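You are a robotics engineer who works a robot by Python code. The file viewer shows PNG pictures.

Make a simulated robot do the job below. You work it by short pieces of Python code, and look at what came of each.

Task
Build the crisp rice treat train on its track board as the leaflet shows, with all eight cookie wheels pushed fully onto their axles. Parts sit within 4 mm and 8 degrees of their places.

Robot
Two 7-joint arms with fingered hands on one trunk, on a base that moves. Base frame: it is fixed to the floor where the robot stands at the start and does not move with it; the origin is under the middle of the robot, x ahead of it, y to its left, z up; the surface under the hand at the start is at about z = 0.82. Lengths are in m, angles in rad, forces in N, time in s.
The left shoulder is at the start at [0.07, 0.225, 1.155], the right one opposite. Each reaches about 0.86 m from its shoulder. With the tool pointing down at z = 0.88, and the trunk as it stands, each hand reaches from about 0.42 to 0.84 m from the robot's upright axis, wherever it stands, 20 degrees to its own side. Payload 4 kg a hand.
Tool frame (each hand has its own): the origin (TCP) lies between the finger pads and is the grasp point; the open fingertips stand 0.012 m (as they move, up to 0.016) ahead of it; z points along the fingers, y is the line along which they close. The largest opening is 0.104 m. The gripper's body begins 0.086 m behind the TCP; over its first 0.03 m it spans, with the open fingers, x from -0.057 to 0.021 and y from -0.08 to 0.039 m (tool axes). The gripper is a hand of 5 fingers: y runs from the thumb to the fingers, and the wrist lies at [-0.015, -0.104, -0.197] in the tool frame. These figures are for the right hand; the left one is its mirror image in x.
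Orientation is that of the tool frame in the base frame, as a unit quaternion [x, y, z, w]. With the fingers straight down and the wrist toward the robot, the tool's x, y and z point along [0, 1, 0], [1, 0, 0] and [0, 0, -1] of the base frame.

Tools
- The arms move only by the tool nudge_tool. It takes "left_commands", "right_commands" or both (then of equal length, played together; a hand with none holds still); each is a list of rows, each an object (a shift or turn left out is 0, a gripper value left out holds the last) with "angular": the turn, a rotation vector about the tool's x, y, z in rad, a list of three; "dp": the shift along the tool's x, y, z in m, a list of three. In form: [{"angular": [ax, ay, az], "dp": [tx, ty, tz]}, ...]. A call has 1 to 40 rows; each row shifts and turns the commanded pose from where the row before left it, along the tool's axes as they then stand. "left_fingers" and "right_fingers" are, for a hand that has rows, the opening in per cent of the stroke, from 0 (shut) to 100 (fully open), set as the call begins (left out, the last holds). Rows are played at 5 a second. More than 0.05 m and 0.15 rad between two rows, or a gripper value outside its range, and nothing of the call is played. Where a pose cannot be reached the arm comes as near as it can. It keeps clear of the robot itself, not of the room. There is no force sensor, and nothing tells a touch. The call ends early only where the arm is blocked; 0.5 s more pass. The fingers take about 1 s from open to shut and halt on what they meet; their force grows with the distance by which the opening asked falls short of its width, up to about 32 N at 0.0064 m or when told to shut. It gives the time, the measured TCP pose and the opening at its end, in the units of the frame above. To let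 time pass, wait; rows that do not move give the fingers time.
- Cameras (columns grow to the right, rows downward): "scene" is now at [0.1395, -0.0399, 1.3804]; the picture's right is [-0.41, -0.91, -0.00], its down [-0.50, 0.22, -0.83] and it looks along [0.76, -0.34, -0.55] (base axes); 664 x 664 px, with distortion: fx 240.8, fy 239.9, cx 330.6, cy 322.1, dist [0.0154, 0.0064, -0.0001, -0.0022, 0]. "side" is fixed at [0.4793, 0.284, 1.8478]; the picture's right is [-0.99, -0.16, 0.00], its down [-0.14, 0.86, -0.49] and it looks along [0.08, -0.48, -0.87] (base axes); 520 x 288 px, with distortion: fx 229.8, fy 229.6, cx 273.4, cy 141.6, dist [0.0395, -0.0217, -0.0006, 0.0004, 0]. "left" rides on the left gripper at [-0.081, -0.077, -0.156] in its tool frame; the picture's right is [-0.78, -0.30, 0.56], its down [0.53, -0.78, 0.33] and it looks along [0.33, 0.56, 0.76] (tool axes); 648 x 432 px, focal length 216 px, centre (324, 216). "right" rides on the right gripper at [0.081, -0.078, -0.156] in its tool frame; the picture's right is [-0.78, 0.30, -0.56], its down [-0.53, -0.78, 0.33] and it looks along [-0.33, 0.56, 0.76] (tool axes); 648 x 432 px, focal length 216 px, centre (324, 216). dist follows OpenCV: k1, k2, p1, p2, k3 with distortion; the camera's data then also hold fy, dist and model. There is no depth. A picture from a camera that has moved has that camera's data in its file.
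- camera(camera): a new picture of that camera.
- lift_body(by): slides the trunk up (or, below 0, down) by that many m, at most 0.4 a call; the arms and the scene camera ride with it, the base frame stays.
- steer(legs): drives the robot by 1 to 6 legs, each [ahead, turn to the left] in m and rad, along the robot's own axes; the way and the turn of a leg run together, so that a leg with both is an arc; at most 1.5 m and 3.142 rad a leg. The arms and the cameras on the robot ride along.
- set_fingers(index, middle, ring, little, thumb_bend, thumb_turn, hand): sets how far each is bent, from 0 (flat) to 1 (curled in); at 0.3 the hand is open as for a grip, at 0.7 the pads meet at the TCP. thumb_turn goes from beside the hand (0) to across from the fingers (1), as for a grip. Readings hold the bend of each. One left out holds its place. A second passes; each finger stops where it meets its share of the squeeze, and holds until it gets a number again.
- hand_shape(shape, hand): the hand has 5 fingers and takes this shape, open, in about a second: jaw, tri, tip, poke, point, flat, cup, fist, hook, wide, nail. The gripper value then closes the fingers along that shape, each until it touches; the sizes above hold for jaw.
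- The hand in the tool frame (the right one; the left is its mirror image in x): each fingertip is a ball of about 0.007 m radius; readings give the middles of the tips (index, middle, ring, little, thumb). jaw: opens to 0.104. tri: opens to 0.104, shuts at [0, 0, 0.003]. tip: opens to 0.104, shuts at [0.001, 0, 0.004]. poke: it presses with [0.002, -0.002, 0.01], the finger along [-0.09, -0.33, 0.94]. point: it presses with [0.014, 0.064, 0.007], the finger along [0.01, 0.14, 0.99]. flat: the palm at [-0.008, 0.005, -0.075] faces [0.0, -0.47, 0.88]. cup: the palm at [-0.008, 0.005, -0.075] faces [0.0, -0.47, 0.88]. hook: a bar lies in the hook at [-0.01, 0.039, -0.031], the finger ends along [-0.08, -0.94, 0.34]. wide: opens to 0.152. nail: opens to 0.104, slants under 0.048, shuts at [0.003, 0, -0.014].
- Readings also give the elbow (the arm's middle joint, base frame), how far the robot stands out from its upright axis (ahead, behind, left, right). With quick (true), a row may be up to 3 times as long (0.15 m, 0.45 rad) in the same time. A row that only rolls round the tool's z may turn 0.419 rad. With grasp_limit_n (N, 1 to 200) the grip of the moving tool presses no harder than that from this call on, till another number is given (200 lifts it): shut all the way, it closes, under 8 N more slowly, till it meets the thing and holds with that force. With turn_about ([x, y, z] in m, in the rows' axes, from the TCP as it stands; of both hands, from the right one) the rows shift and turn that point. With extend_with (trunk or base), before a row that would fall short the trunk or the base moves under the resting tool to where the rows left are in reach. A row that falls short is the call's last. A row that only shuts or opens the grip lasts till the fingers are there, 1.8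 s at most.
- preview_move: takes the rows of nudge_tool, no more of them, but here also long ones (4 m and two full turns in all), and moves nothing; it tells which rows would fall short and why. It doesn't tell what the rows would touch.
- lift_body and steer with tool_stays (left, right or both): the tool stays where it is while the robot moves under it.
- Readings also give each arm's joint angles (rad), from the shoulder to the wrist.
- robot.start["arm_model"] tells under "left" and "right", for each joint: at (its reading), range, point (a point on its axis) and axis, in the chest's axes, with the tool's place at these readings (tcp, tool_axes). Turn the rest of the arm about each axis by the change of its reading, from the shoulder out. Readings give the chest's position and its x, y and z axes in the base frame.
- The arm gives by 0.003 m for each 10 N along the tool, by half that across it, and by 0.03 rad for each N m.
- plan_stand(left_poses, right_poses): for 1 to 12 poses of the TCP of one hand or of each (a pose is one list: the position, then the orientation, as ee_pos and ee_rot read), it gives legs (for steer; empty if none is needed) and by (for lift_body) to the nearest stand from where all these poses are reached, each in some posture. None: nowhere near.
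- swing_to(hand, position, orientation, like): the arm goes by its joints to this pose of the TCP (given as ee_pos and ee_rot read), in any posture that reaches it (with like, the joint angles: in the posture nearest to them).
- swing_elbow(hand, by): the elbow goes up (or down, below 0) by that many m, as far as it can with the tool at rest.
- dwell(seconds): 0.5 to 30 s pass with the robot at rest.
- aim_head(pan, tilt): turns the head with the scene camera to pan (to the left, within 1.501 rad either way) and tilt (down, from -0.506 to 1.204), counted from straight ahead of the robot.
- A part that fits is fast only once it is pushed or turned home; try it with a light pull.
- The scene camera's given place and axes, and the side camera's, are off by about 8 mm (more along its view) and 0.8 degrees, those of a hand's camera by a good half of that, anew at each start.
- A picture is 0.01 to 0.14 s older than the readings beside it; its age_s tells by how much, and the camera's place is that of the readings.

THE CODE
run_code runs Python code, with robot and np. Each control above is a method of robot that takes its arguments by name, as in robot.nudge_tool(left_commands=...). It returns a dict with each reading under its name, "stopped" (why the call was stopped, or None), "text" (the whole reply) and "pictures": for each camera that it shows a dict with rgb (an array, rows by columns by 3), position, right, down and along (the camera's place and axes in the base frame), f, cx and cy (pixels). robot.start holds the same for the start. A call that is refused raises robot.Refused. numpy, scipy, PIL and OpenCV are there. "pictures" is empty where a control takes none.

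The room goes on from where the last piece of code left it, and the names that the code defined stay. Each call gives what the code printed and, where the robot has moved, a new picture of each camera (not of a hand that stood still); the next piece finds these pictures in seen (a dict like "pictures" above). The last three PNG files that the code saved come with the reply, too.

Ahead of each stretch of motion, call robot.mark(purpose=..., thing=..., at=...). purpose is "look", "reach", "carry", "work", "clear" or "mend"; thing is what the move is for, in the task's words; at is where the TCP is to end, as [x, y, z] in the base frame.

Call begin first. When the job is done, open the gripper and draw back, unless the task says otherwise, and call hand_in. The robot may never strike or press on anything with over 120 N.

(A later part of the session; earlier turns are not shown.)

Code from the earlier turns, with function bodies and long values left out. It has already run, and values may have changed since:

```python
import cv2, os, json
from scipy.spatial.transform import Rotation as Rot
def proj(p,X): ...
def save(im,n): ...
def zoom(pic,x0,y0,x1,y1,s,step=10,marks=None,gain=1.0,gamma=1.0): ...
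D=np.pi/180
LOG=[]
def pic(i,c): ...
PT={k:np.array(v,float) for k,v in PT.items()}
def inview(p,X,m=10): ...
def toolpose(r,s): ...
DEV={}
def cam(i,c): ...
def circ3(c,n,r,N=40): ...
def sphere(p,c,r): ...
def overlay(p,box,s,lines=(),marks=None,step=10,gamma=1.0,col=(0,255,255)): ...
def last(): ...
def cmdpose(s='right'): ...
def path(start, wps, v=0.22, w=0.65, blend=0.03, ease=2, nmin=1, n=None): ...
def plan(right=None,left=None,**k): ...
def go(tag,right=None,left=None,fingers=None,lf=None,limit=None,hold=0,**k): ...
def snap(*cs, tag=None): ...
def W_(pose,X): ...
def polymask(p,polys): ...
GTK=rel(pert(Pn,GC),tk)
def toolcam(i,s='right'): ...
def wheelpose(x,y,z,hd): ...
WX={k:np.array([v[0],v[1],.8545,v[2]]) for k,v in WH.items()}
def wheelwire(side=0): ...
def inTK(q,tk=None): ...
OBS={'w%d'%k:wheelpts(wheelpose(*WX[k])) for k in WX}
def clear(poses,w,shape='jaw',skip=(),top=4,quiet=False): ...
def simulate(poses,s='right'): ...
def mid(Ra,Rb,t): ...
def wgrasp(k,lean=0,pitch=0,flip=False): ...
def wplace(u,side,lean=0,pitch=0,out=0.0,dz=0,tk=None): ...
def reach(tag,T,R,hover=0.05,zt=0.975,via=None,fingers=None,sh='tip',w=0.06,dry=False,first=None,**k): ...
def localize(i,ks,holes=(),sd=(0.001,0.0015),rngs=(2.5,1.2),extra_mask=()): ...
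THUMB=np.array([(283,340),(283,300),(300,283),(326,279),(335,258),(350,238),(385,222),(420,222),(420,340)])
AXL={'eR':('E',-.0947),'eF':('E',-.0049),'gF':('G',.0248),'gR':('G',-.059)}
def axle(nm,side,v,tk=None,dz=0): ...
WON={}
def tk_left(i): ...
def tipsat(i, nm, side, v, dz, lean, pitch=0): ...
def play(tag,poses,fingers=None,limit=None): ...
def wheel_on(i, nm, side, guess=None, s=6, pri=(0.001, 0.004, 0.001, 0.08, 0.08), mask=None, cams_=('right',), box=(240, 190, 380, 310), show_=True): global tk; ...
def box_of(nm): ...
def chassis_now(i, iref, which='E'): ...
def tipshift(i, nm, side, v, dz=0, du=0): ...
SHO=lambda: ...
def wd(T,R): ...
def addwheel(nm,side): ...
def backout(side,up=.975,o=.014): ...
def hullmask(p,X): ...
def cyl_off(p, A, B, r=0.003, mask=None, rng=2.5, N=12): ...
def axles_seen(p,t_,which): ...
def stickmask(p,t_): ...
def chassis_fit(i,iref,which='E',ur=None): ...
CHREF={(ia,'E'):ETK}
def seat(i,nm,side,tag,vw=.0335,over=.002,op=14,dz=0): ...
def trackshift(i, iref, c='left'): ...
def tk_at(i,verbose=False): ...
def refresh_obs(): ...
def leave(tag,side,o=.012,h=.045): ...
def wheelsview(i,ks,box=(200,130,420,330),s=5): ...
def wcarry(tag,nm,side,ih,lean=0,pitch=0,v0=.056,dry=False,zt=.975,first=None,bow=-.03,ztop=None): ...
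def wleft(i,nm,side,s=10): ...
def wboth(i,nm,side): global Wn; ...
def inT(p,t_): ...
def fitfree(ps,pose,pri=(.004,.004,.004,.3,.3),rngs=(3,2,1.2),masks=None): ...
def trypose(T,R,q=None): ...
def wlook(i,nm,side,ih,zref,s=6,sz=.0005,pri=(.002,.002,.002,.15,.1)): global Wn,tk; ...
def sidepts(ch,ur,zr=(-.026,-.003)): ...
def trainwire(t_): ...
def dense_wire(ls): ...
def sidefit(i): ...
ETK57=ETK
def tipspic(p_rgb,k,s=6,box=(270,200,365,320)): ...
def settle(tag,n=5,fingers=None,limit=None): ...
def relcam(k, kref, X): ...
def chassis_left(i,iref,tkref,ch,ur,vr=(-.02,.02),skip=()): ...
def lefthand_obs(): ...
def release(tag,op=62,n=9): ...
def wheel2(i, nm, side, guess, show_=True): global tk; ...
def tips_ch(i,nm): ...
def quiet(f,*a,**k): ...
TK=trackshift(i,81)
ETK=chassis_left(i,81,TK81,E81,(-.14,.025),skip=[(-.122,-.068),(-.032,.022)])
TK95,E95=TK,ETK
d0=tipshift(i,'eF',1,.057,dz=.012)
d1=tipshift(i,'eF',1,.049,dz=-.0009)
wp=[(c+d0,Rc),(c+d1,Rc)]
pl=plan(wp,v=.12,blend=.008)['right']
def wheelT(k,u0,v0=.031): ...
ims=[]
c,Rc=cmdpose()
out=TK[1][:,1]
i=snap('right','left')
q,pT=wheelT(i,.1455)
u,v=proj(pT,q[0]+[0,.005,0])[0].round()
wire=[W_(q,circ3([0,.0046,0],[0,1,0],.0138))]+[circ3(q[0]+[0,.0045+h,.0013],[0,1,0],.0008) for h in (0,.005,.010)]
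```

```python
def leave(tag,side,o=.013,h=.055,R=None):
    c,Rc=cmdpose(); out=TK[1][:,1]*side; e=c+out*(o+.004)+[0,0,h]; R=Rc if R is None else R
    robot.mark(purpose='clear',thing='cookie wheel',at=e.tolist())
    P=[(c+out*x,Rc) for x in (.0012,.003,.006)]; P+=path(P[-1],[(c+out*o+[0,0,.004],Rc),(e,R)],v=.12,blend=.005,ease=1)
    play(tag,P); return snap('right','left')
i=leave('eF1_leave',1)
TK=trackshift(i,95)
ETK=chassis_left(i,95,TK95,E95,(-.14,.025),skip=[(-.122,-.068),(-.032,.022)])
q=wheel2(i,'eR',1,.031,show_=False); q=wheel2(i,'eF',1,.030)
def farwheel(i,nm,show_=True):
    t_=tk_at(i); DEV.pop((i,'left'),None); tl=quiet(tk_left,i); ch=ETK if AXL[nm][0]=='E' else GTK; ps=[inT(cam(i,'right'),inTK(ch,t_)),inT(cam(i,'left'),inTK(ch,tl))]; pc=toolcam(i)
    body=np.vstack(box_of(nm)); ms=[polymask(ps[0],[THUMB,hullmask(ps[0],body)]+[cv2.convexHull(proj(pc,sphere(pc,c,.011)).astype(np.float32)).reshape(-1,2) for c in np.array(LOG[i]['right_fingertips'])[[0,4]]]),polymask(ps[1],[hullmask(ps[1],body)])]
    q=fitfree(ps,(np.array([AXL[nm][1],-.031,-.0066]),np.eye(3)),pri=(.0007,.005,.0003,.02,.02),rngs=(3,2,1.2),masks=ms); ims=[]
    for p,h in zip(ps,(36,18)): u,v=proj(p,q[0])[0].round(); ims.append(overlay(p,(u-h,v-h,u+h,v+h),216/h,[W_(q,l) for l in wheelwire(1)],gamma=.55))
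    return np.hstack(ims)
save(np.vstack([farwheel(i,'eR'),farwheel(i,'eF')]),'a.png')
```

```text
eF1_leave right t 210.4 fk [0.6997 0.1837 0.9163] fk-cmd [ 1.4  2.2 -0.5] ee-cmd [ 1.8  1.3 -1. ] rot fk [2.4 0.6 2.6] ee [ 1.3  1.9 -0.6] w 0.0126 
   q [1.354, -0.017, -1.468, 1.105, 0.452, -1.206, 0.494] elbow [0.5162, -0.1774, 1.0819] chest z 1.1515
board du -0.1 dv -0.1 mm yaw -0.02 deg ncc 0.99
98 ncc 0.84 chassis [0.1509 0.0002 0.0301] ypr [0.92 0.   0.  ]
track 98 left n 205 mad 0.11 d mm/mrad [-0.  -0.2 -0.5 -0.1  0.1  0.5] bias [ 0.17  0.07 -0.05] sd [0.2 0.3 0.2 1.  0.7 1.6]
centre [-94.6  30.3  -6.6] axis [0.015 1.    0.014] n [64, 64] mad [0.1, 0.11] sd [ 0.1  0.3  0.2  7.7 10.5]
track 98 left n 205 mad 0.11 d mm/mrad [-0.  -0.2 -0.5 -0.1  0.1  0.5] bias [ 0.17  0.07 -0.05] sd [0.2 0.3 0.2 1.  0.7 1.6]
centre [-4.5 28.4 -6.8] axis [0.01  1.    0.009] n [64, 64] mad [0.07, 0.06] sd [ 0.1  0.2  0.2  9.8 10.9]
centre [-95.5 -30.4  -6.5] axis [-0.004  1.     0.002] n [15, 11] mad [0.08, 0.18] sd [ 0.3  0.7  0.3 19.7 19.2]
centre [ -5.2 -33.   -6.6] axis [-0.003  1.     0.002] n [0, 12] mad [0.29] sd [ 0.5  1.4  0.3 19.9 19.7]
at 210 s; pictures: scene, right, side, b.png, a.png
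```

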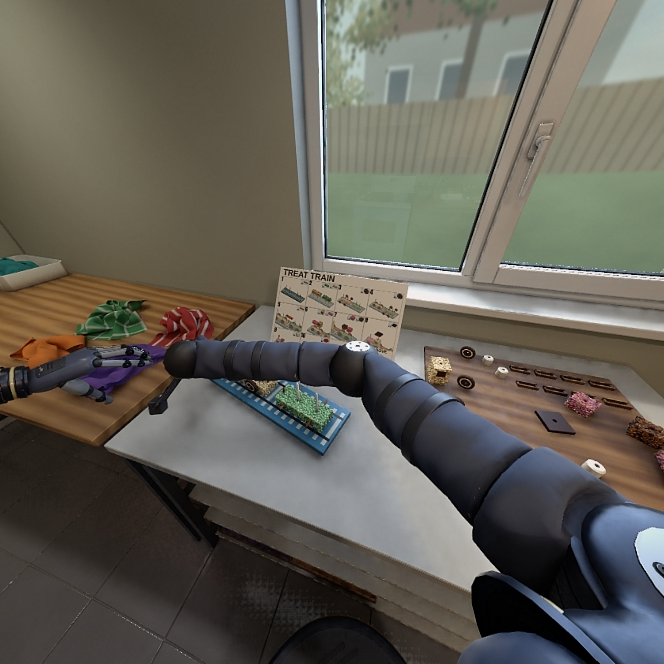

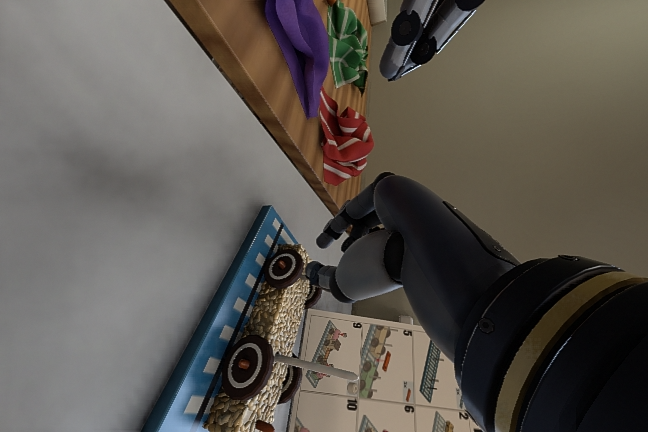

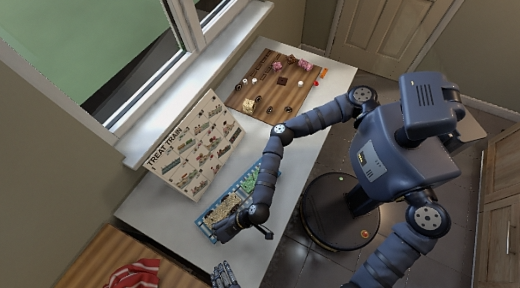

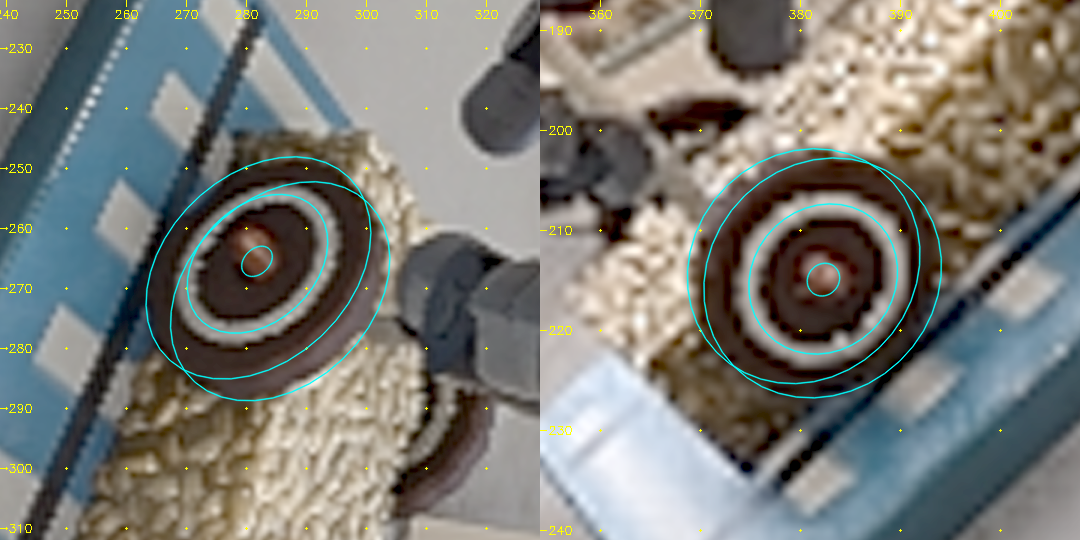

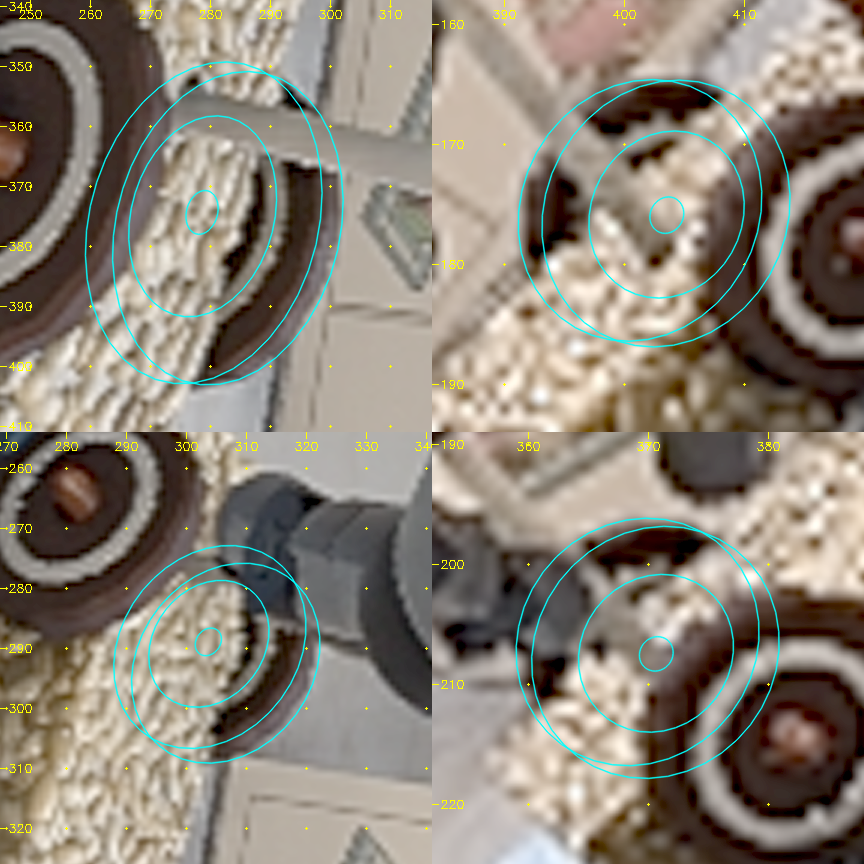

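```python
i98=i; TK98,E98=TK,ETK
for a_ in (('eR',-1),('eF',-1),('eR',1),('eF',1)): addwheel(*a_)
c,Rc=cmdpose(); R=wplace(0,-1,-6,12)[1]; R=Rot.from_euler('z',.5*D).as_matrix()@R
T=axle('eF',-1,.052,dz=.022)[0]-R@np.array([0,0,.004])
wp=[(np.r_[c[:2]+[.003,-.012],.975],mid(Rc,R,.25)),(np.r_[(c[:2]+T[:2])/2+[-.005,-.008],.992],mid(Rc,R,.65)),(np.r_[T[:2]+[.006,-.004],.975],R),(T,R)]
pl=plan(wp,blend=.015,v=.18)['right']; print(len(pl)); clear(pl[1:],.014,'tip',top=5); simulate(pl)
robot.mark(purpose='mend',thing='cookie wheel that slid out on its axle',at=(axle('eF',-1,.041)[0]-R@np.array([0,0,.004])).tolist())
r=go('eFm_hover',right=wp,blend=.015,v=.18)
i=snap('right','left'); tk=tk_at(i,True)
ETK=chassis_fit(i,57,'E')
for nm,s_ in (('eF',1),('eR',1),('eR',-1),('eF',-1)): wheel_on(i,nm,s_,guess=.031,mask=[THUMB],show_=False)
p=cam(i,'right'); wire=[W_(inTK(WON[k],tk),l) for k in WON for l in wheelwire(0)]
save(np.hstack([overlay(p,(120,180,340,432),4,wire,gamma=.6),zoom(p,120,180,340,432,4,gamma=.6)]),'a.png')
```

```text
11
clear mm [('on_eF-1', 10.4, 2), ('engine', 11.9, 14), ('s0', 25.8, 2), ('board', 35.7, 14), ('s1', 46.9, 12)]
ik err 0.0000 margin 0.41 [ 1.22  0.19 -1.02  0.76  1.24 -0.79 -0.2 ] elbow z 1.05
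eFm_hover right t 213.2 fk [0.7968 0.1239 0.8849] fk-cmd [ 0.5  2.9 -0. ] ee-cmd [2.4 1.4 0.6] rot fk [ 3.7 -1.3  2.7] ee [ 0.1 -0.8  1. ] w 0.0126 
   q [1.208, 0.176, -0.984, 0.744, 1.222, -0.799, -0.222] elbow [0.533, -0.2397, 1.0466] chest z 1.1524
track 99 right n 32 mad 0.05 d mm/mrad [ 1.3  2.3 -0.1 -0.  -1.8  3.3] bias [ 0.03 -0.1  -0.33] sd [0.1 0.2 0.4 2.7 2.4 1.3]
ncc 0.85 n 3396 E now [ 0.1504 -0.0014  0.0301] ypr [0.34 0.   0.  ]
ON eF 1 du -0.2 v 31.2 dz -0.6 roll 3.9 yaw 1.8 n [14] sd [ 0.9  0.1  0.9 13.4 11.6] track d [-1.2  2.4 -0.1]
ON eR 1 du -0.2 v 31.2 dz -0.5 roll 0.7 yaw -0.1 n [22] sd [ 0.3  0.2  1.  15.9  5.5] track d [-1.2  2.4 -0.1]
ON eR -1 du 0.0 v -29.6 dz -0.5 roll 0.4 yaw 0.1 n [15] sd [ 0.9  0.6  1.  42.5 21.6] track d [-1.2  2.4 -0.1]
ON eF -1 du -0.3 v -33.4 dz -0.7 roll -12.4 yaw -1.0 n [31] sd [ 0.9  0.3  1.  14.  17.6] track d [-1.2  2.4 -0.1]
at 213 s; pictures: scene, right, side, a.png
```

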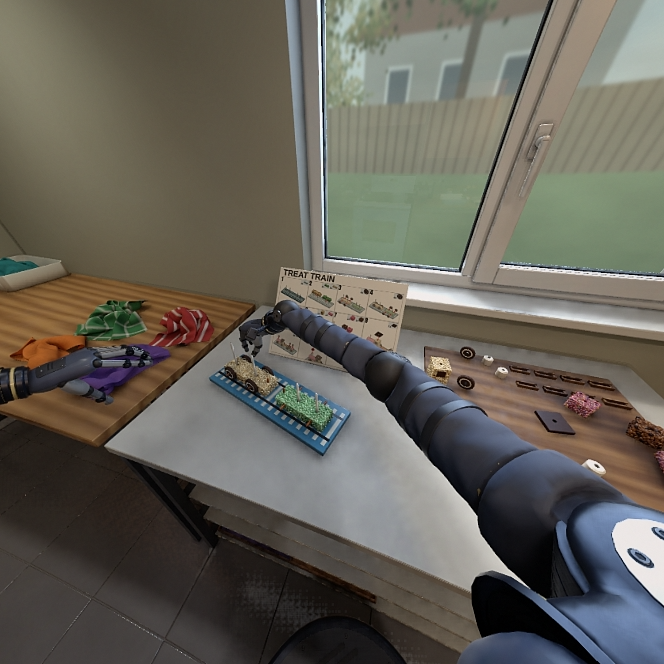

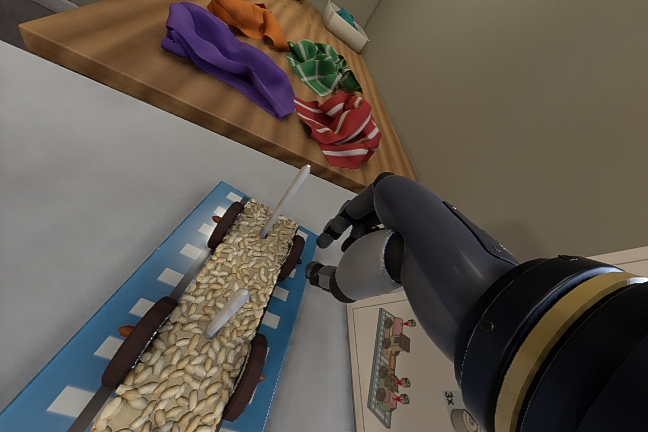

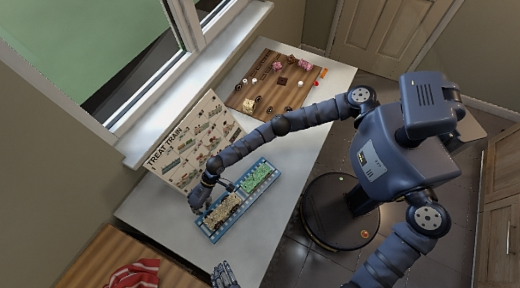

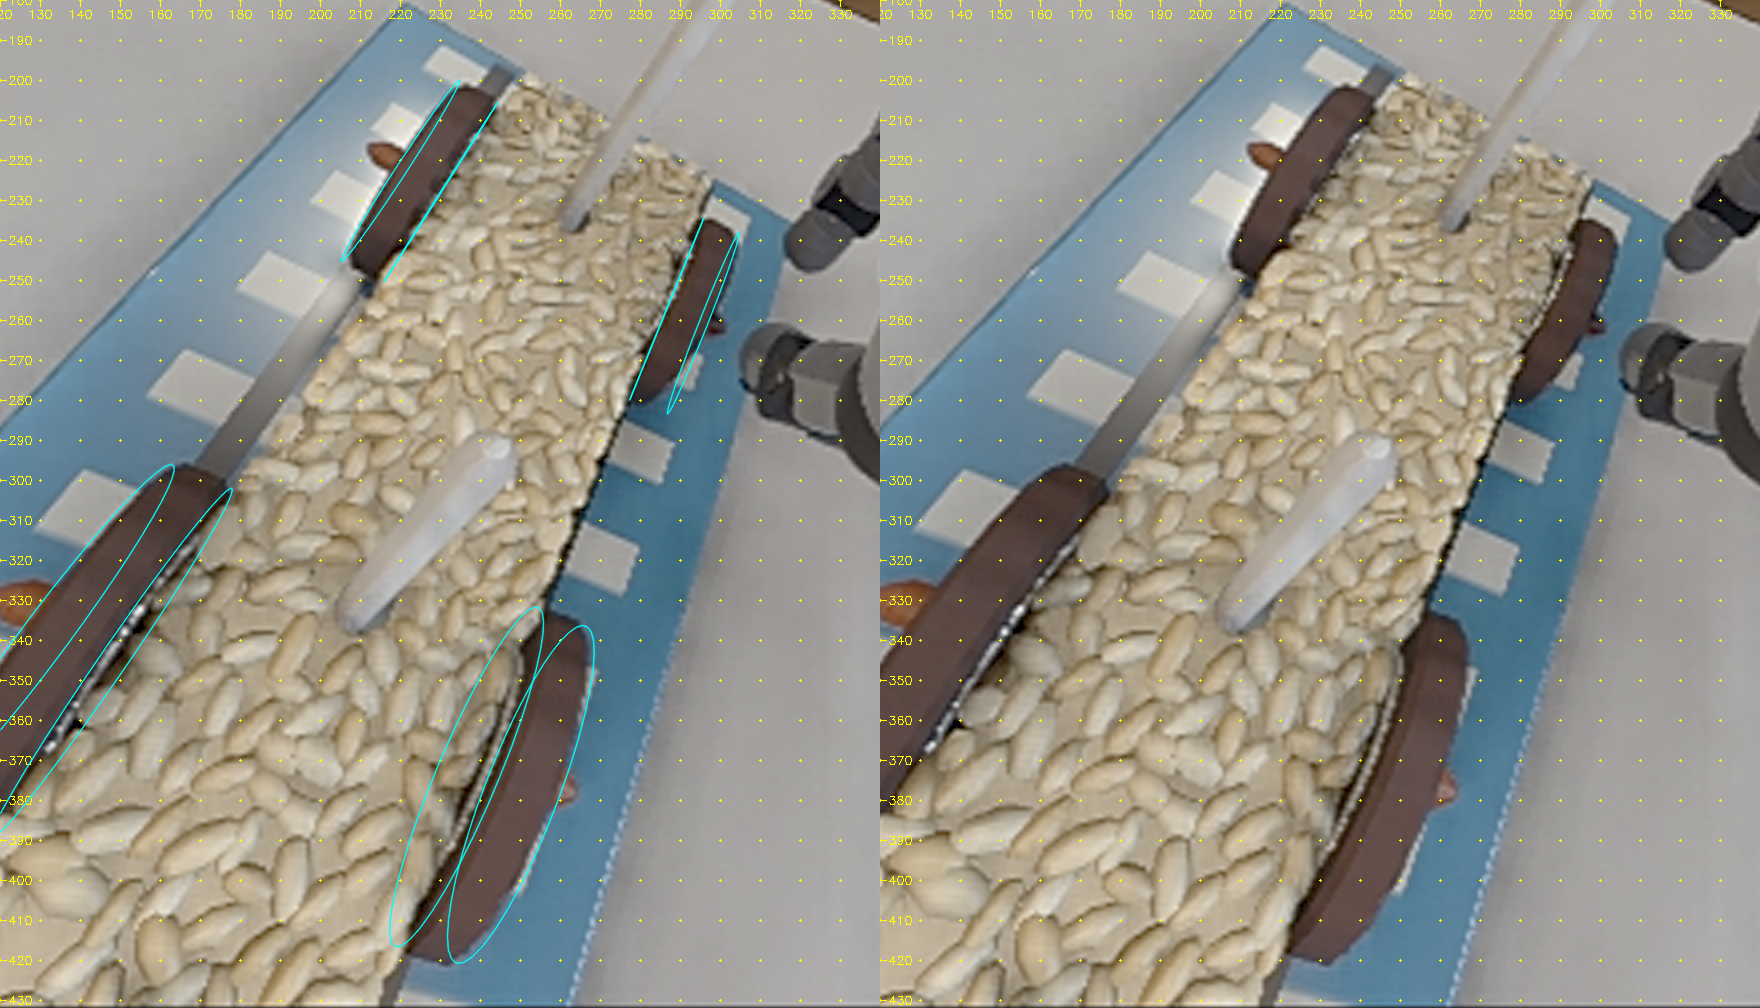

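```python
WPROF=np.vstack([circ3([0,y,0],[0,1,0],r_,32) for y,r_ in ((-.004,.0203),(-.0028,.0216),(.0028,.0216),(.004,.0203))])
def wheel_sil(i,nm,side,ch=None,t_=None,c_='right',vs=np.arange(.026,.0381,.00025),occ=()):
    # offset along the axle at which the wheel's outline best covers the dark brown pixels above the chassis
    ch=ch or (ETK if AXL[nm][0]=='E' else GTK); p=inT(cam(i,c_),inTK(ch,t_ or tk_at(i))); c=np.array([AXL[nm][1],side*.031,-.0066]); uv=proj(p,c+WPROF); x0,y0=np.maximum(np.floor(uv.min(0))-14,0).astype(int); x1,y1=np.minimum(np.ceil(uv.max(0))+14,[647,431]).astype(int); S=4
    im=cv2.resize(p['rgb'][y0:y1,x0:x1].astype(np.float32),None,fx=S,fy=S,interpolation=cv2.INTER_CUBIC); px=lambda q:np.round(((q-[x0,y0])+.5)*S-.5).astype(np.int32)
    def M(X): m=np.zeros(im.shape[:2],np.uint8); cv2.fillConvexPoly(m,cv2.convexHull(px(proj(p,X))),1); return m>0
    core=cv2.erode(M(c+WPROF[WPROF[:,2]>.012]).astype(np.uint8),np.ones((9,9)))>0; col=np.median(im[core],0); like=np.clip(1.5-np.linalg.norm(im-col,axis=2)/35,-1,1)
    W=np.ones(im.shape[:2],bool); 
    for P in list(occ): m=np.zeros(im.shape[:2],np.uint8); cv2.fillPoly(m,[px(np.array(P,float))],1); W&=m==0
    top=WPROF[WPROF[:,2]>.008]; band=M(np.vstack([c+top+[0,s*.012,0] for s in(-1,1)])); W&=band
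    sc=[like[M(np.array([c[0],side*v,c[2]])+WPROF)&W].sum() for v in vs]; v=vs[int(np.argmax(sc))]
    print(i,nm,side,'v %.1f'%(v*1e3)); return v,overlay(p,(x0,y0,x1,y1),400/(y1-y0),[W_((np.array([c[0],side*v,c[2]]),np.eye(3)),WPROF[k*33:(k+1)*33]) for k in (0,3)],gamma=.6)
ims=[wheel_sil(i,nm,s_)[1] for nm,s_ in (('eF',1),('eF',-1),('eR',1),('eR',-1))]; h=min(len(a) for a in ims); save(np.hstack([a[:h] for a in ims]),'a.png')
for nm in('eF','eR'): wheel_sil(57,nm,-1,ch=ETK57)
```

```text
99 eF 1 v 30.5
99 eF -1 v 31.8
99 eR 1 v 31.5
99 eR -1 v 31.5
57 eF -1 v 31.5
57 eR -1 v 31.2
at 213 s; pictures: a.png
```

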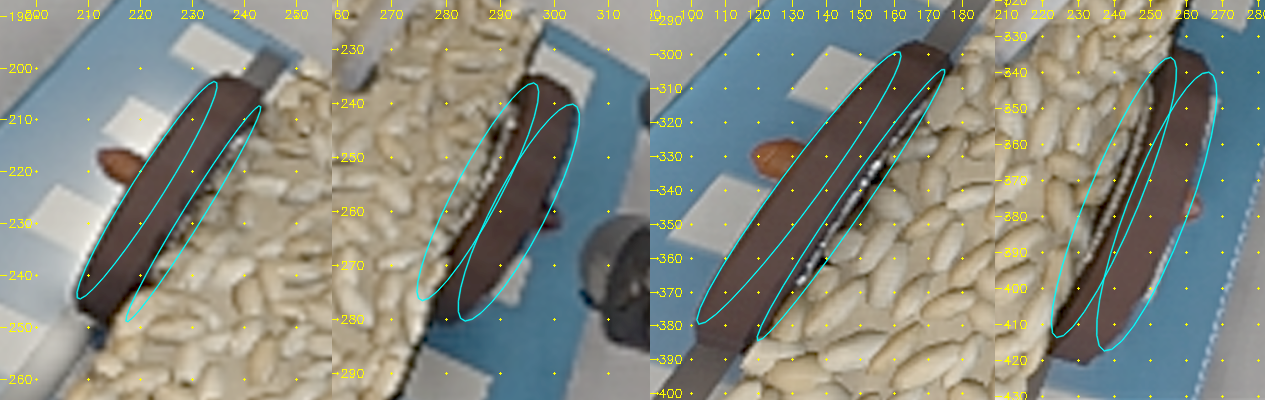

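```python
for a_ in (('eR',-1),('eF',-1),('eR',1),('eF',1)): addwheel(*a_)
CHREF[(99,'E')]=ETK
c,Rc=cmdpose(); d1=tipshift(i,'eF',-1,.048,dz=-.0012); d2=tipshift(i,'eF',-1,.0385,dz=-.0012); print(TK[1].T@d1*1e3,TK[1].T@d2*1e3)
P=path((c,Rc),[(c+d1,Rc)],v=.05,ease=1,nmin=3); P+=path(P[-1],[(c+d2,Rc)],v=.009,ease=1)
r=play('eFm_seat',P)
i=snap('right','left'); tk=tk_at(i,True); ETK=chassis_fit(i,99,'E'); print(tips_ch(i,'eF'))
wheel_on(i,'eF',-1,guess=.030,pri=(.001,.004,.0005,.02,.02))
```

```text
[ -2.7002   3.4882 -23.0608] [ -2.7898  12.9878 -23.0613]
eFm_seat right t 215.6 fk [0.7862 0.1265 0.8612] fk-cmd [ 2.2  0.9 -0.7] ee-cmd [ 2.7 -0.  -0.9] rot fk [ 1.9 -1.7 -0.2] ee [ 0.1 -0.8  1. ] w 0.0125 
   q [1.175, 0.187, -1.037, 0.778, 1.218, -0.749, -0.18] elbow [0.5327, -0.2465, 1.039] chest z 1.1524
track 100 right n 30 mad 0.07 d mm/mrad [ 1.1  1.6 -0.2 -0.1 -1.8  3.3] bias [ 0.03 -0.27 -0.31] sd [0.1 0.2 0.4 3.  2.3 2.1]
ncc 0.87 n 3217 E now [0.1504 0.0009 0.0301] ypr [1.44 0.   0.  ]
[[ 0.0062 -0.0427 -0.004 ]
 [-0.0218 -0.0426 -0.0097]]
ON eF -1 du -0.6 v -30.2 dz -0.6 roll -0.1 yaw -0.4 n [14] sd [ 0.5  0.3  0.5 19.3 14. ] track d [-0.7  1.8 -0.2]
at 216 s; pictures: scene, right, side, a.png
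```

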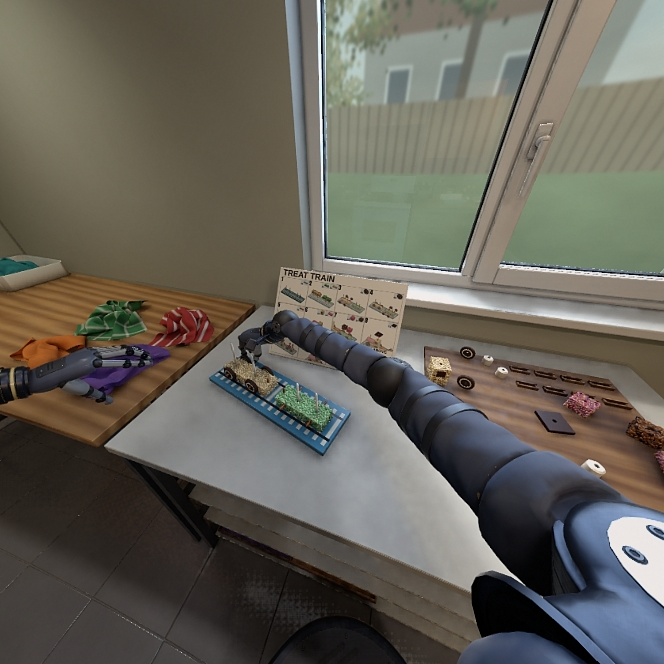

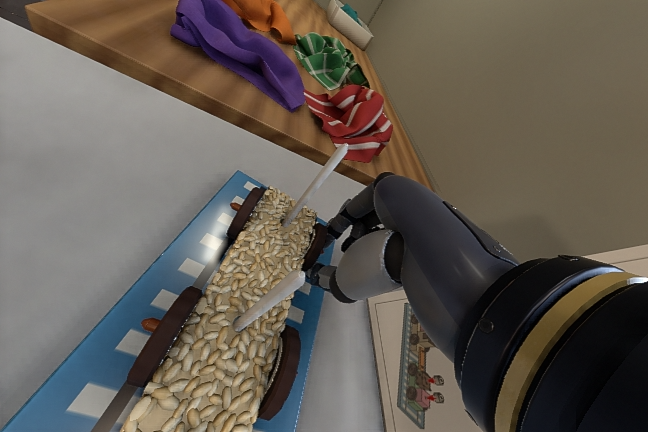

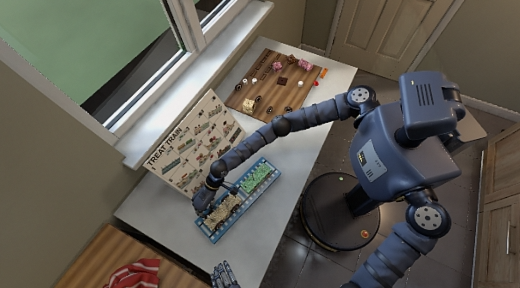

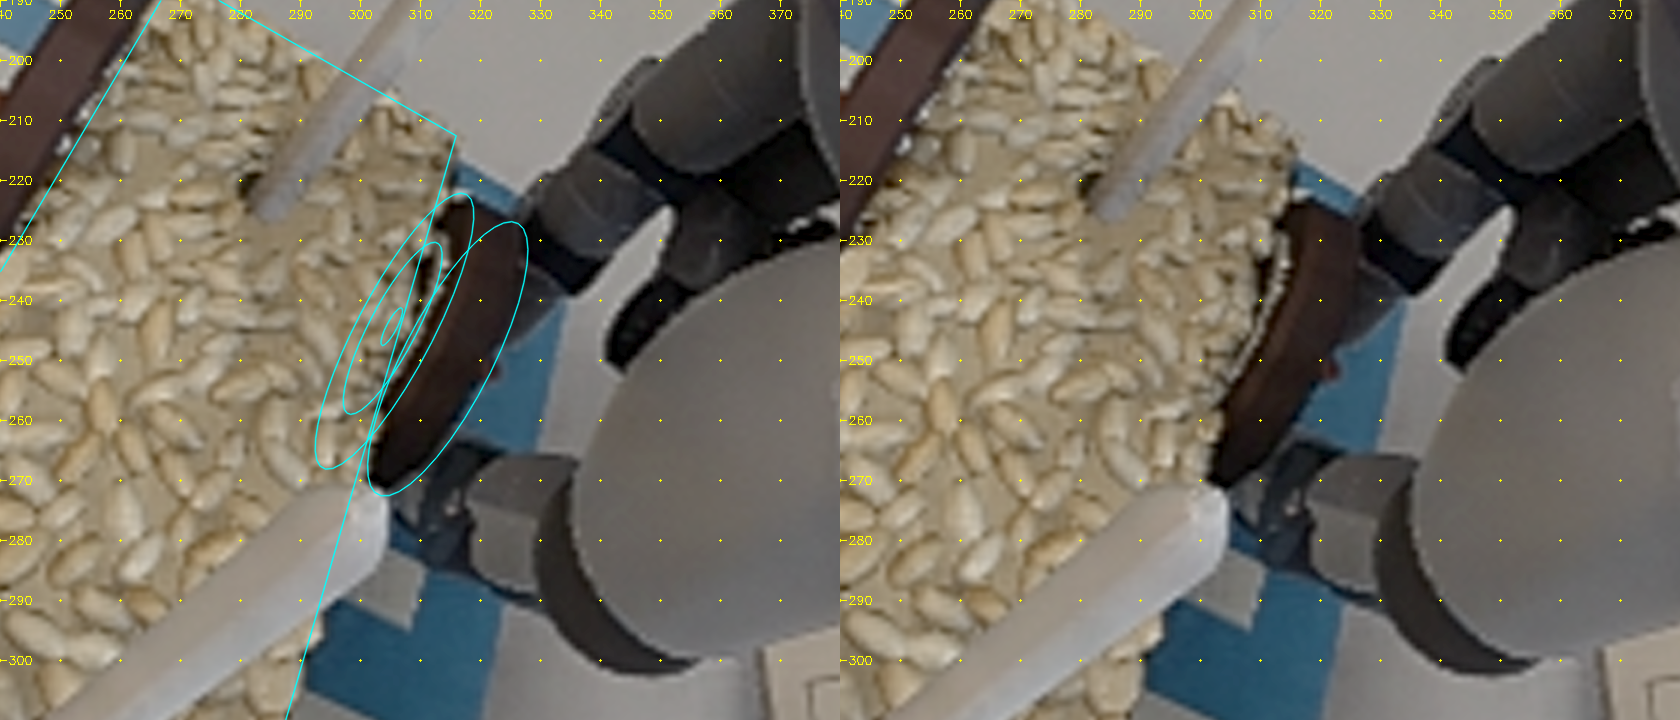

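```python
i=leave('eFm_leave',-1,o=.011,h=.04); tk=tk_at(i,True); ETK=chassis_fit(i,99,'E')
ims=[wheel_sil(i,nm,s_)[1] for nm,s_ in (('eF',1),('eF',-1),('eR',1),('eR',-1))]; h=min(len(a) for a in ims); save(np.hstack([a[:h] for a in ims]),'a.png')
for a_ in (('eR',-1),('eF',-1),('eR',1),('eF',1)): addwheel(*a_)
for k,lean in ((3,-8),(5,-8),(5,0),(6,-8),(6,35),(1,35),(3,35)):
    for pitch in (-25,-10,0,10,20,25):
        Tg,Rg=wgrasp(k,lean,pitch); q,e,m,el=trypose(Tg,Rg,np.array(LOG[47]['right_joint angles'])); print(k,lean,pitch,'d %.3f err %.3f mar %.2f'%(wd(Tg,Rg),e,m),end=' '); clear([(Tg,Rg),(Tg+[0,0,.03],Rg)],.054,'tip',skip=('w%d'%k,),top=2)
```

```text
eFm_leave right t 217.8 fk [0.7982 0.1185 0.9003] fk-cmd [ 1.8  1.1 -1.5] ee-cmd [ 2.9  0.4 -0.7] rot fk [ 1.3 -1.1  0.4] ee [ 0.1 -0.8  1. ] w 0.0125 
   q [1.232, 0.204, -1.009, 0.782, 1.236, -0.82, -0.188] elbow [0.5408, -0.2483, 1.0546] chest z 1.1524
track 101 right n 32 mad 0.07 d mm/mrad [ 0.8  2.1 -0.6  0.1 -0.9  1.6] bias [-0.01 -0.09 -0.32] sd [0.1 0.2 0.5 2.7 2.5 1.1]
ncc 0.85 n 3440 E now [0.1505 0.0011 0.0301] ypr [1.54 0.   0.  ]
101 eF 1 v 30.8
101 eF -1 v 32.0
101 eR 1 v 31.5
101 eR -1 v 31.2
3 -8 -25 d 0.454 err 0.000 mar 0.81 clear mm [('cab', 8.9, 9), ('w5', 48.1, 10)]
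3 -8 -10 d 0.448 err 0.000 mar 0.79 clear mm [('cab', 19.1, 9), ('w5', 46.1, 10)]
3 -8 0 d 0.450 err 0.000 mar 0.62 clear mm [('cab', 24.3, 9), ('w5', 44.7, 10)]
3 -8 10 d 0.457 err 0.000 mar 0.44 clear mm [('cab', 28.7, 9), ('w5', 43.4, 10)]
3 -8 20 d 0.468 err 0.000 mar 0.24 clear mm [('cab', 33.5, 9), ('w5', 42.0, 10)]
3 -8 25 d 0.475 err 0.000 mar 0.16 clear mm [('cab', 36.0, 9), ('w5', 41.4, 10)]
5 -8 -25 d 0.544 err 0.000 mar 0.70 clear mm [('cab', -8.5, 0), ('w6', 80.5, 19)]
5 -8 -10 d 0.535 err 0.000 mar 0.76 clear mm [('cab', -7.1, 0), ('w6', 83.1, 9)]
5 -8 0 d 0.535 err 0.000 mar 0.48 clear mm [('cab', -2.8, 0), ('w3', 83.6, 14)]
5 -8 10 d 0.538 err 0.000 mar 0.19 clear mm [('cab', 4.9, 1), ('w3', 83.8, 14)]
5 -8 20 d 0.545 err 0.002 mar 0.00 clear mm [('cab', 10.1, 2), ('m2', 78.8, 10)]
5 -8 25 d 0.550 err 0.007 mar 0.00 clear mm [('cab', 11.0, 2), ('m2', 76.0, 11)]
5 0 -25 d 0.518 err 0.000 mar 0.80 clear mm [('cab', -9.1, 0), ('w3', 83.7, 14)]
5 0 -10 d 0.508 err 0.000 mar 0.87 clear mm [('cab', -9.4, 0), ('w3', 83.7, 14)]
5 0 0 d 0.507 err 0.000 mar 0.61 clear mm [('cab', -5.2, 0), ('w3', 83.7, 14)]
5 0 10 d 0.510 err 0.000 mar 0.36 clear mm [('cab', 2.3, 0), ('w3', 83.8, 14)]
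5 0 20 d 0.518 err 0.000 mar 0.15 clear mm [('cab', 8.9, 1), ('w3', 83.7, 14)]
5 0 25 d 0.523 err 0.000 mar 0.09 clear mm [('cab', 11.0, 2), ('m2', 82.2, 10)]
6 -8 -25 d 0.686 err 0.048 mar 0.20 clear mm [('m1', 13.6, 14), ('m2', 54.9, 14)]
6 -8 -10 d 0.673 err 0.034 mar 0.20 clear mm [('m1', 9.1, 14), ('m2', 51.7, 14)]
6 -8 0 d 0.669 err 0.031 mar 0.20 clear mm [('m1', 6.9, 14), ('m2', 48.8, 13)]
6 -8 10 d 0.668 err 0.036 mar 0.20 clear mm [('m1', 3.5, 14), ('m2', 43.0, 13)]
6 -8 20 d 0.671 err 0.049 mar 0.20 clear mm [('m1', -1.5, 13), ('m2', 38.8, 13)]
6 -8 25 d 0.674 err 0.056 mar 0.20 clear mm [('m1', -4.5, 13), ('m2', 34.5, 12)]
6 35 -25 d 0.550 err 0.000 mar 1.13 clear mm [('m1', 13.2, 14), ('cab', 53.3, 15)]
6 35 -10 d 0.537 err 0.000 mar 1.08 clear mm [('m1', 8.9, 14), ('m2', 50.5, 14)]
6 35 0 d 0.533 err 0.000 mar 1.03 clear mm [('m1', 8.9, 14), ('m2', 44.6, 13)]
6 35 10 d 0.534 err 0.000 mar 0.26 clear mm [('m1', 9.1, 14), ('m2', 39.9, 13)]
6 35 20 d 0.538 err 0.144 mar 0.00 clear mm [('m1', 9.7, 14), ('m2', 35.6, 12)]
6 35 25 d 0.542 err 0.021 mar 0.00 clear mm [('m1', 10.2, 14), ('m2', 30.8, 12)]
1 35 -25 d 0.297 err 0.000 mar 0.21 clear mm [('w3', 27.9, 0), ('cab', 112.6, 19)]
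1 35 -10 d 0.254 err 0.000 mar 0.06 clear mm [('w3', 31.7, 0), ('cab', 125.8, 0)]
1 35 0 d 0.234 err 0.004 mar 0.00 clear mm [('w3', 36.9, 0), ('w5', 129.1, 1)]
1 35 10 d 0.224 err 0.020 mar 0.00 clear mm [('w3', 43.3, 1), ('w5', 131.4, 1)]
1 35 20 d 0.226 err 0.017 mar 0.00 clear mm [('w3', 48.0, 1), ('w5', 133.3, 2)]
1 35 25 d 0.230 err 0.009 mar 0.00 clear mm [('w3', 50.1, 2), ('w5', 134.2, 2)]
3 35 -25 d 0.319 err 0.000 mar 0.29 clear mm [('w1', 50.8, 13), ('cab', 52.9, 9)]
3 35 -10 d 0.315 err 0.000 mar 0.27 clear mm [('w1', 40.9, 12), ('cab', 60.5, 9)]
3 35 0 d 0.319 err 0.000 mar 0.29 clear mm [('w1', 32.2, 12), ('cab', 64.9, 2)]
3 35 10 d 0.330 err 0.000 mar 0.33 clear mm [('w1', 23.9, 12), ('cab', 65.0, 2)]
3 35 20 d 0.345 err 0.000 mar 0.38 clear mm [('w1', 16.4, 12), ('cab', 65.4, 2)]
3 35 25 d 0.354 err 0.000 mar 0.19 clear mm [('w1', 12.7, 12), ('cab', 65.8, 2)]
at 218 s; pictures: scene, right, side, a.png
```

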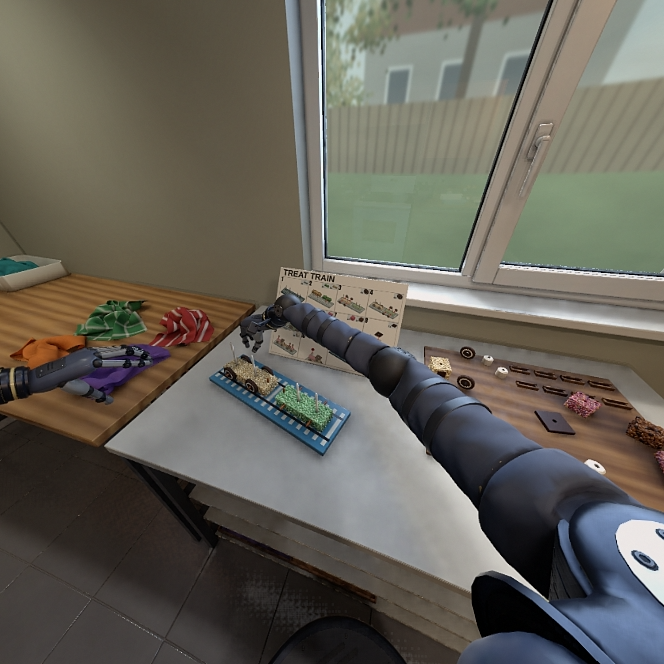

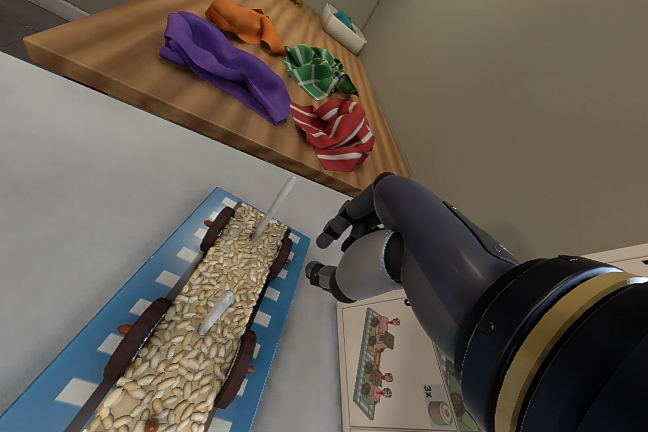

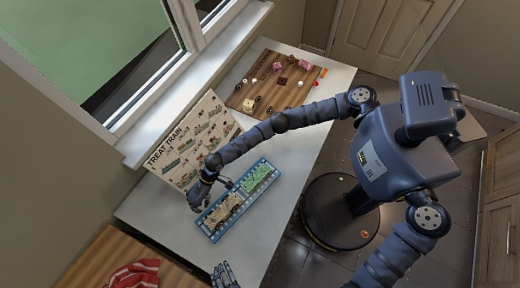

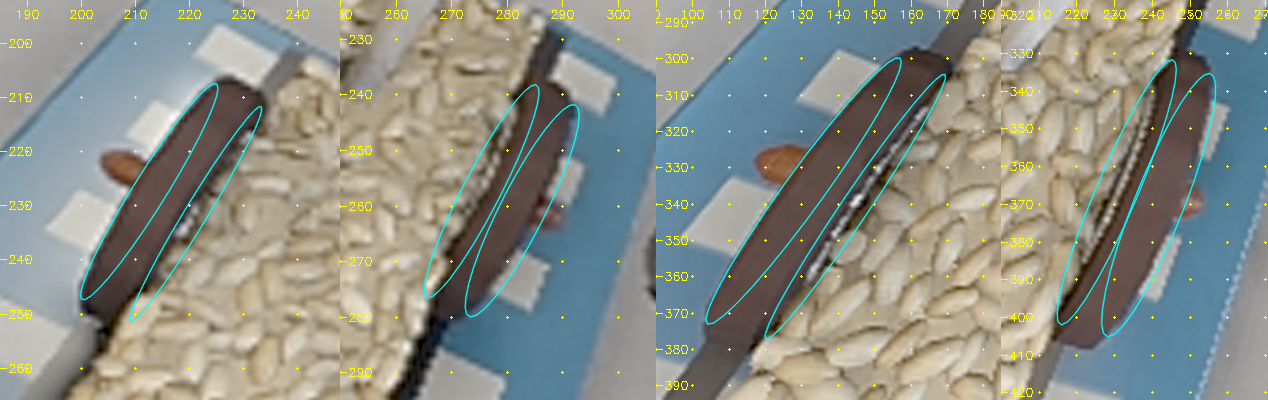

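```python
for k,lean,pitch in ((1,-8,0),(1,-8,-15),(1,-8,-25),(5,-4,14),(5,-4,17)):
    Tg,Rg=wgrasp(k,lean,pitch); q,e,m,el=trypose(Tg,Rg,np.array(LOG[47]['right_joint angles'])); print(k,lean,pitch,'d %.3f err %.3f mar %.2f'%(wd(Tg,Rg),e,m),np.round(q,2),end=' '); clear([(Tg,Rg),(Tg+[0,0,.03],Rg)],.054,'tip',skip=('w%d'%k,),top=2)
print(OBS['cab'].min(0),OBS['cab'].max(0))
ims=[]
for k in (47,58,82):
    p=cam(k,'right'); X=OBS['cab']; 
    if not inview(p,X.mean(0),5): continue
    u,v=proj(p,X.mean(0))[0].round(); im=overlay(p,(u-60,max(v-55,0),u+60,max(v-55,0)+110),4.5,[W_(wheelpose(*WX[5]),l) for l in wheelwire(0)]+[circ3(x,[0,0,1],.0002,3) for x in X[X[:,2]>X[:,2].max()-.001]],gamma=.7); ims.append(im)
save(np.hstack(ims),'a.png')
```

```text
1 -8 0 d 0.272 err 0.000 mar 0.12 [ 1.02  2.18 -1.74  2.39  0.49 -0.5   1.49] clear mm [('w3', 42.1, 1), ('w5', 122.0, 0)]
1 -8 -15 d 0.308 err 0.000 mar 0.25 [ 0.88  2.1  -1.48  2.27  1.19 -0.61  1.01] clear mm [('w3', 30.4, 0), ('w5', 112.4, 0)]
1 -8 -25 d 0.338 err 0.000 mar 0.36 [ 0.92  2.01 -1.43  2.16  1.48 -0.82  0.81] clear mm [('w3', 24.5, 0), ('w5', 107.1, 17)]
5 -4 14 d 0.526 err 0.000 mar 0.17 [ 1.59  1.71 -2.01  1.34  2.69 -0.84 -1.45] clear mm [('cab', 6.3, 1), ('w3', 83.7, 14)]
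5 -4 17 d 0.529 err 0.000 mar 0.13 [ 1.74  1.73 -2.16  1.33  2.74 -0.85 -1.51] clear mm [('cab', 8.1, 1), ('m2', 83.6, 10)]
[ 0.7039 -0.4792  0.83  ] [ 0.7604 -0.4227  0.89  ]
at 218 s; pictures: a.png
```

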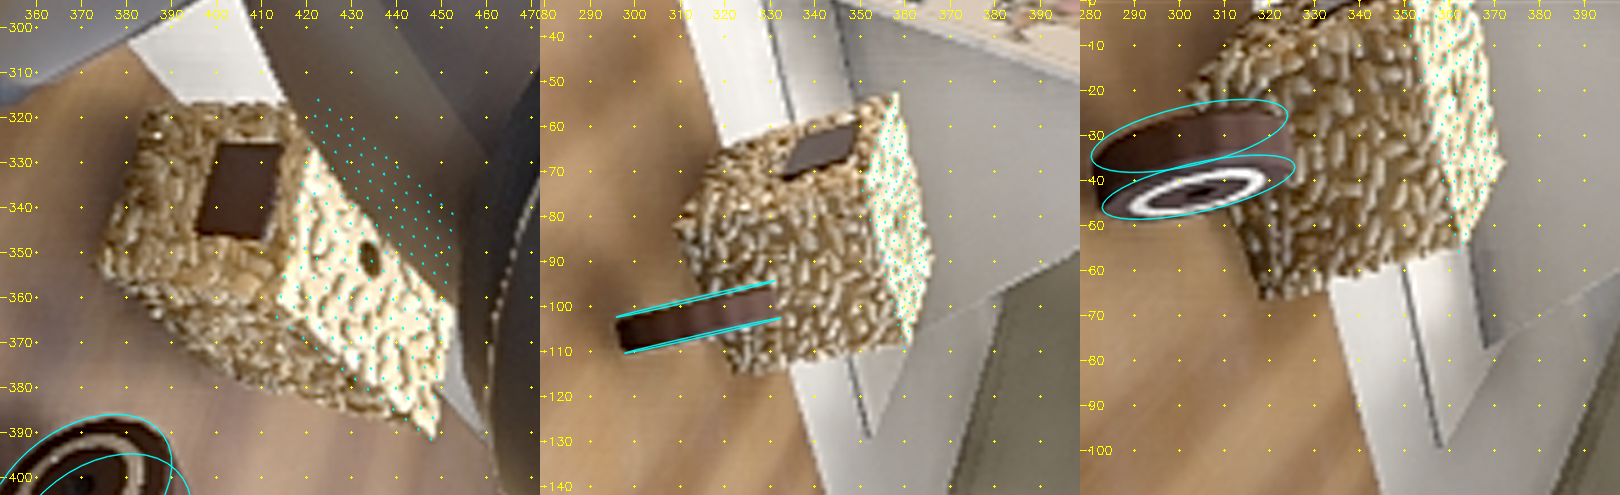

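```python
TIPC=np.array([0.0008,0.001,.0038])
T,R=wgrasp(5,-4,16); clear([(T+[0,0,z],R) for z in np.arange(0,.09,.005)],.054,'tip',skip=('w5',),top=3)
c,Rc=cmdpose()
kw=dict(first=[(np.r_[c[:2]+[-.005,-.015],.955],Rc)],via=[(np.array([.715,-.17,.975]),mid(Rc,R,.4)),(np.array([.68,-.45,.97]),R)],fingers=52,hover=.045)
robot.mark(purpose='reach',thing='cookie wheel',at=T.tolist())
r=reach('w5_hover',T,R,**kw)
i=snap('right'); print(np.array(r['right_fingertips'])[[0,4]])
localize(i,[3,5,1],holes=[k for k in ('m2',) if inview(cam(i,'right'),PT[k],5)])
save(wheelsview(i,[3,5],box=(220,160,400,330),s=5),'a.png')
```

```text
clear mm [('cab', 9.0, 1), ('m2', 82.5, 10), ('w3', 85.0, 14)]
19 rows
clear mm [('cab', 15.0, 2), ('w5', 19.3, 14), ('s0', 46.9, 2), ('s1', 50.4, 13)]
ik err 0.0000 margin 0.28 [ 1.63  1.77 -1.91  1.38  2.58 -0.91 -1.33] elbow z 1.14
w5_hover right t 222.2 fk [ 0.6993 -0.5164  0.8985] fk-cmd [ 2.7  2.5 -2. ] ee-cmd [ 2.9  2.9 -3. ] rot fk [ 0.7  3.4 -1.1] ee [ 1.6  2.5 -0.9] w 0.0531 
   q [0.911, 1.747, -1.367, 1.372, 2.841, -0.85, -1.491] elbow [0.3388, -0.6366, 1.1814] chest z 1.1518
[[-0.0013  0.0338  0.0032]
 [ 0.0005 -0.0346  0.0032]]
localize [ 0.9  0.4 -0.3  0.1  0.1  0.1] {3: (28, 0.33), 5: (40, 0.11)}
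at 222 s; pictures: scene, right, side, a.png
```

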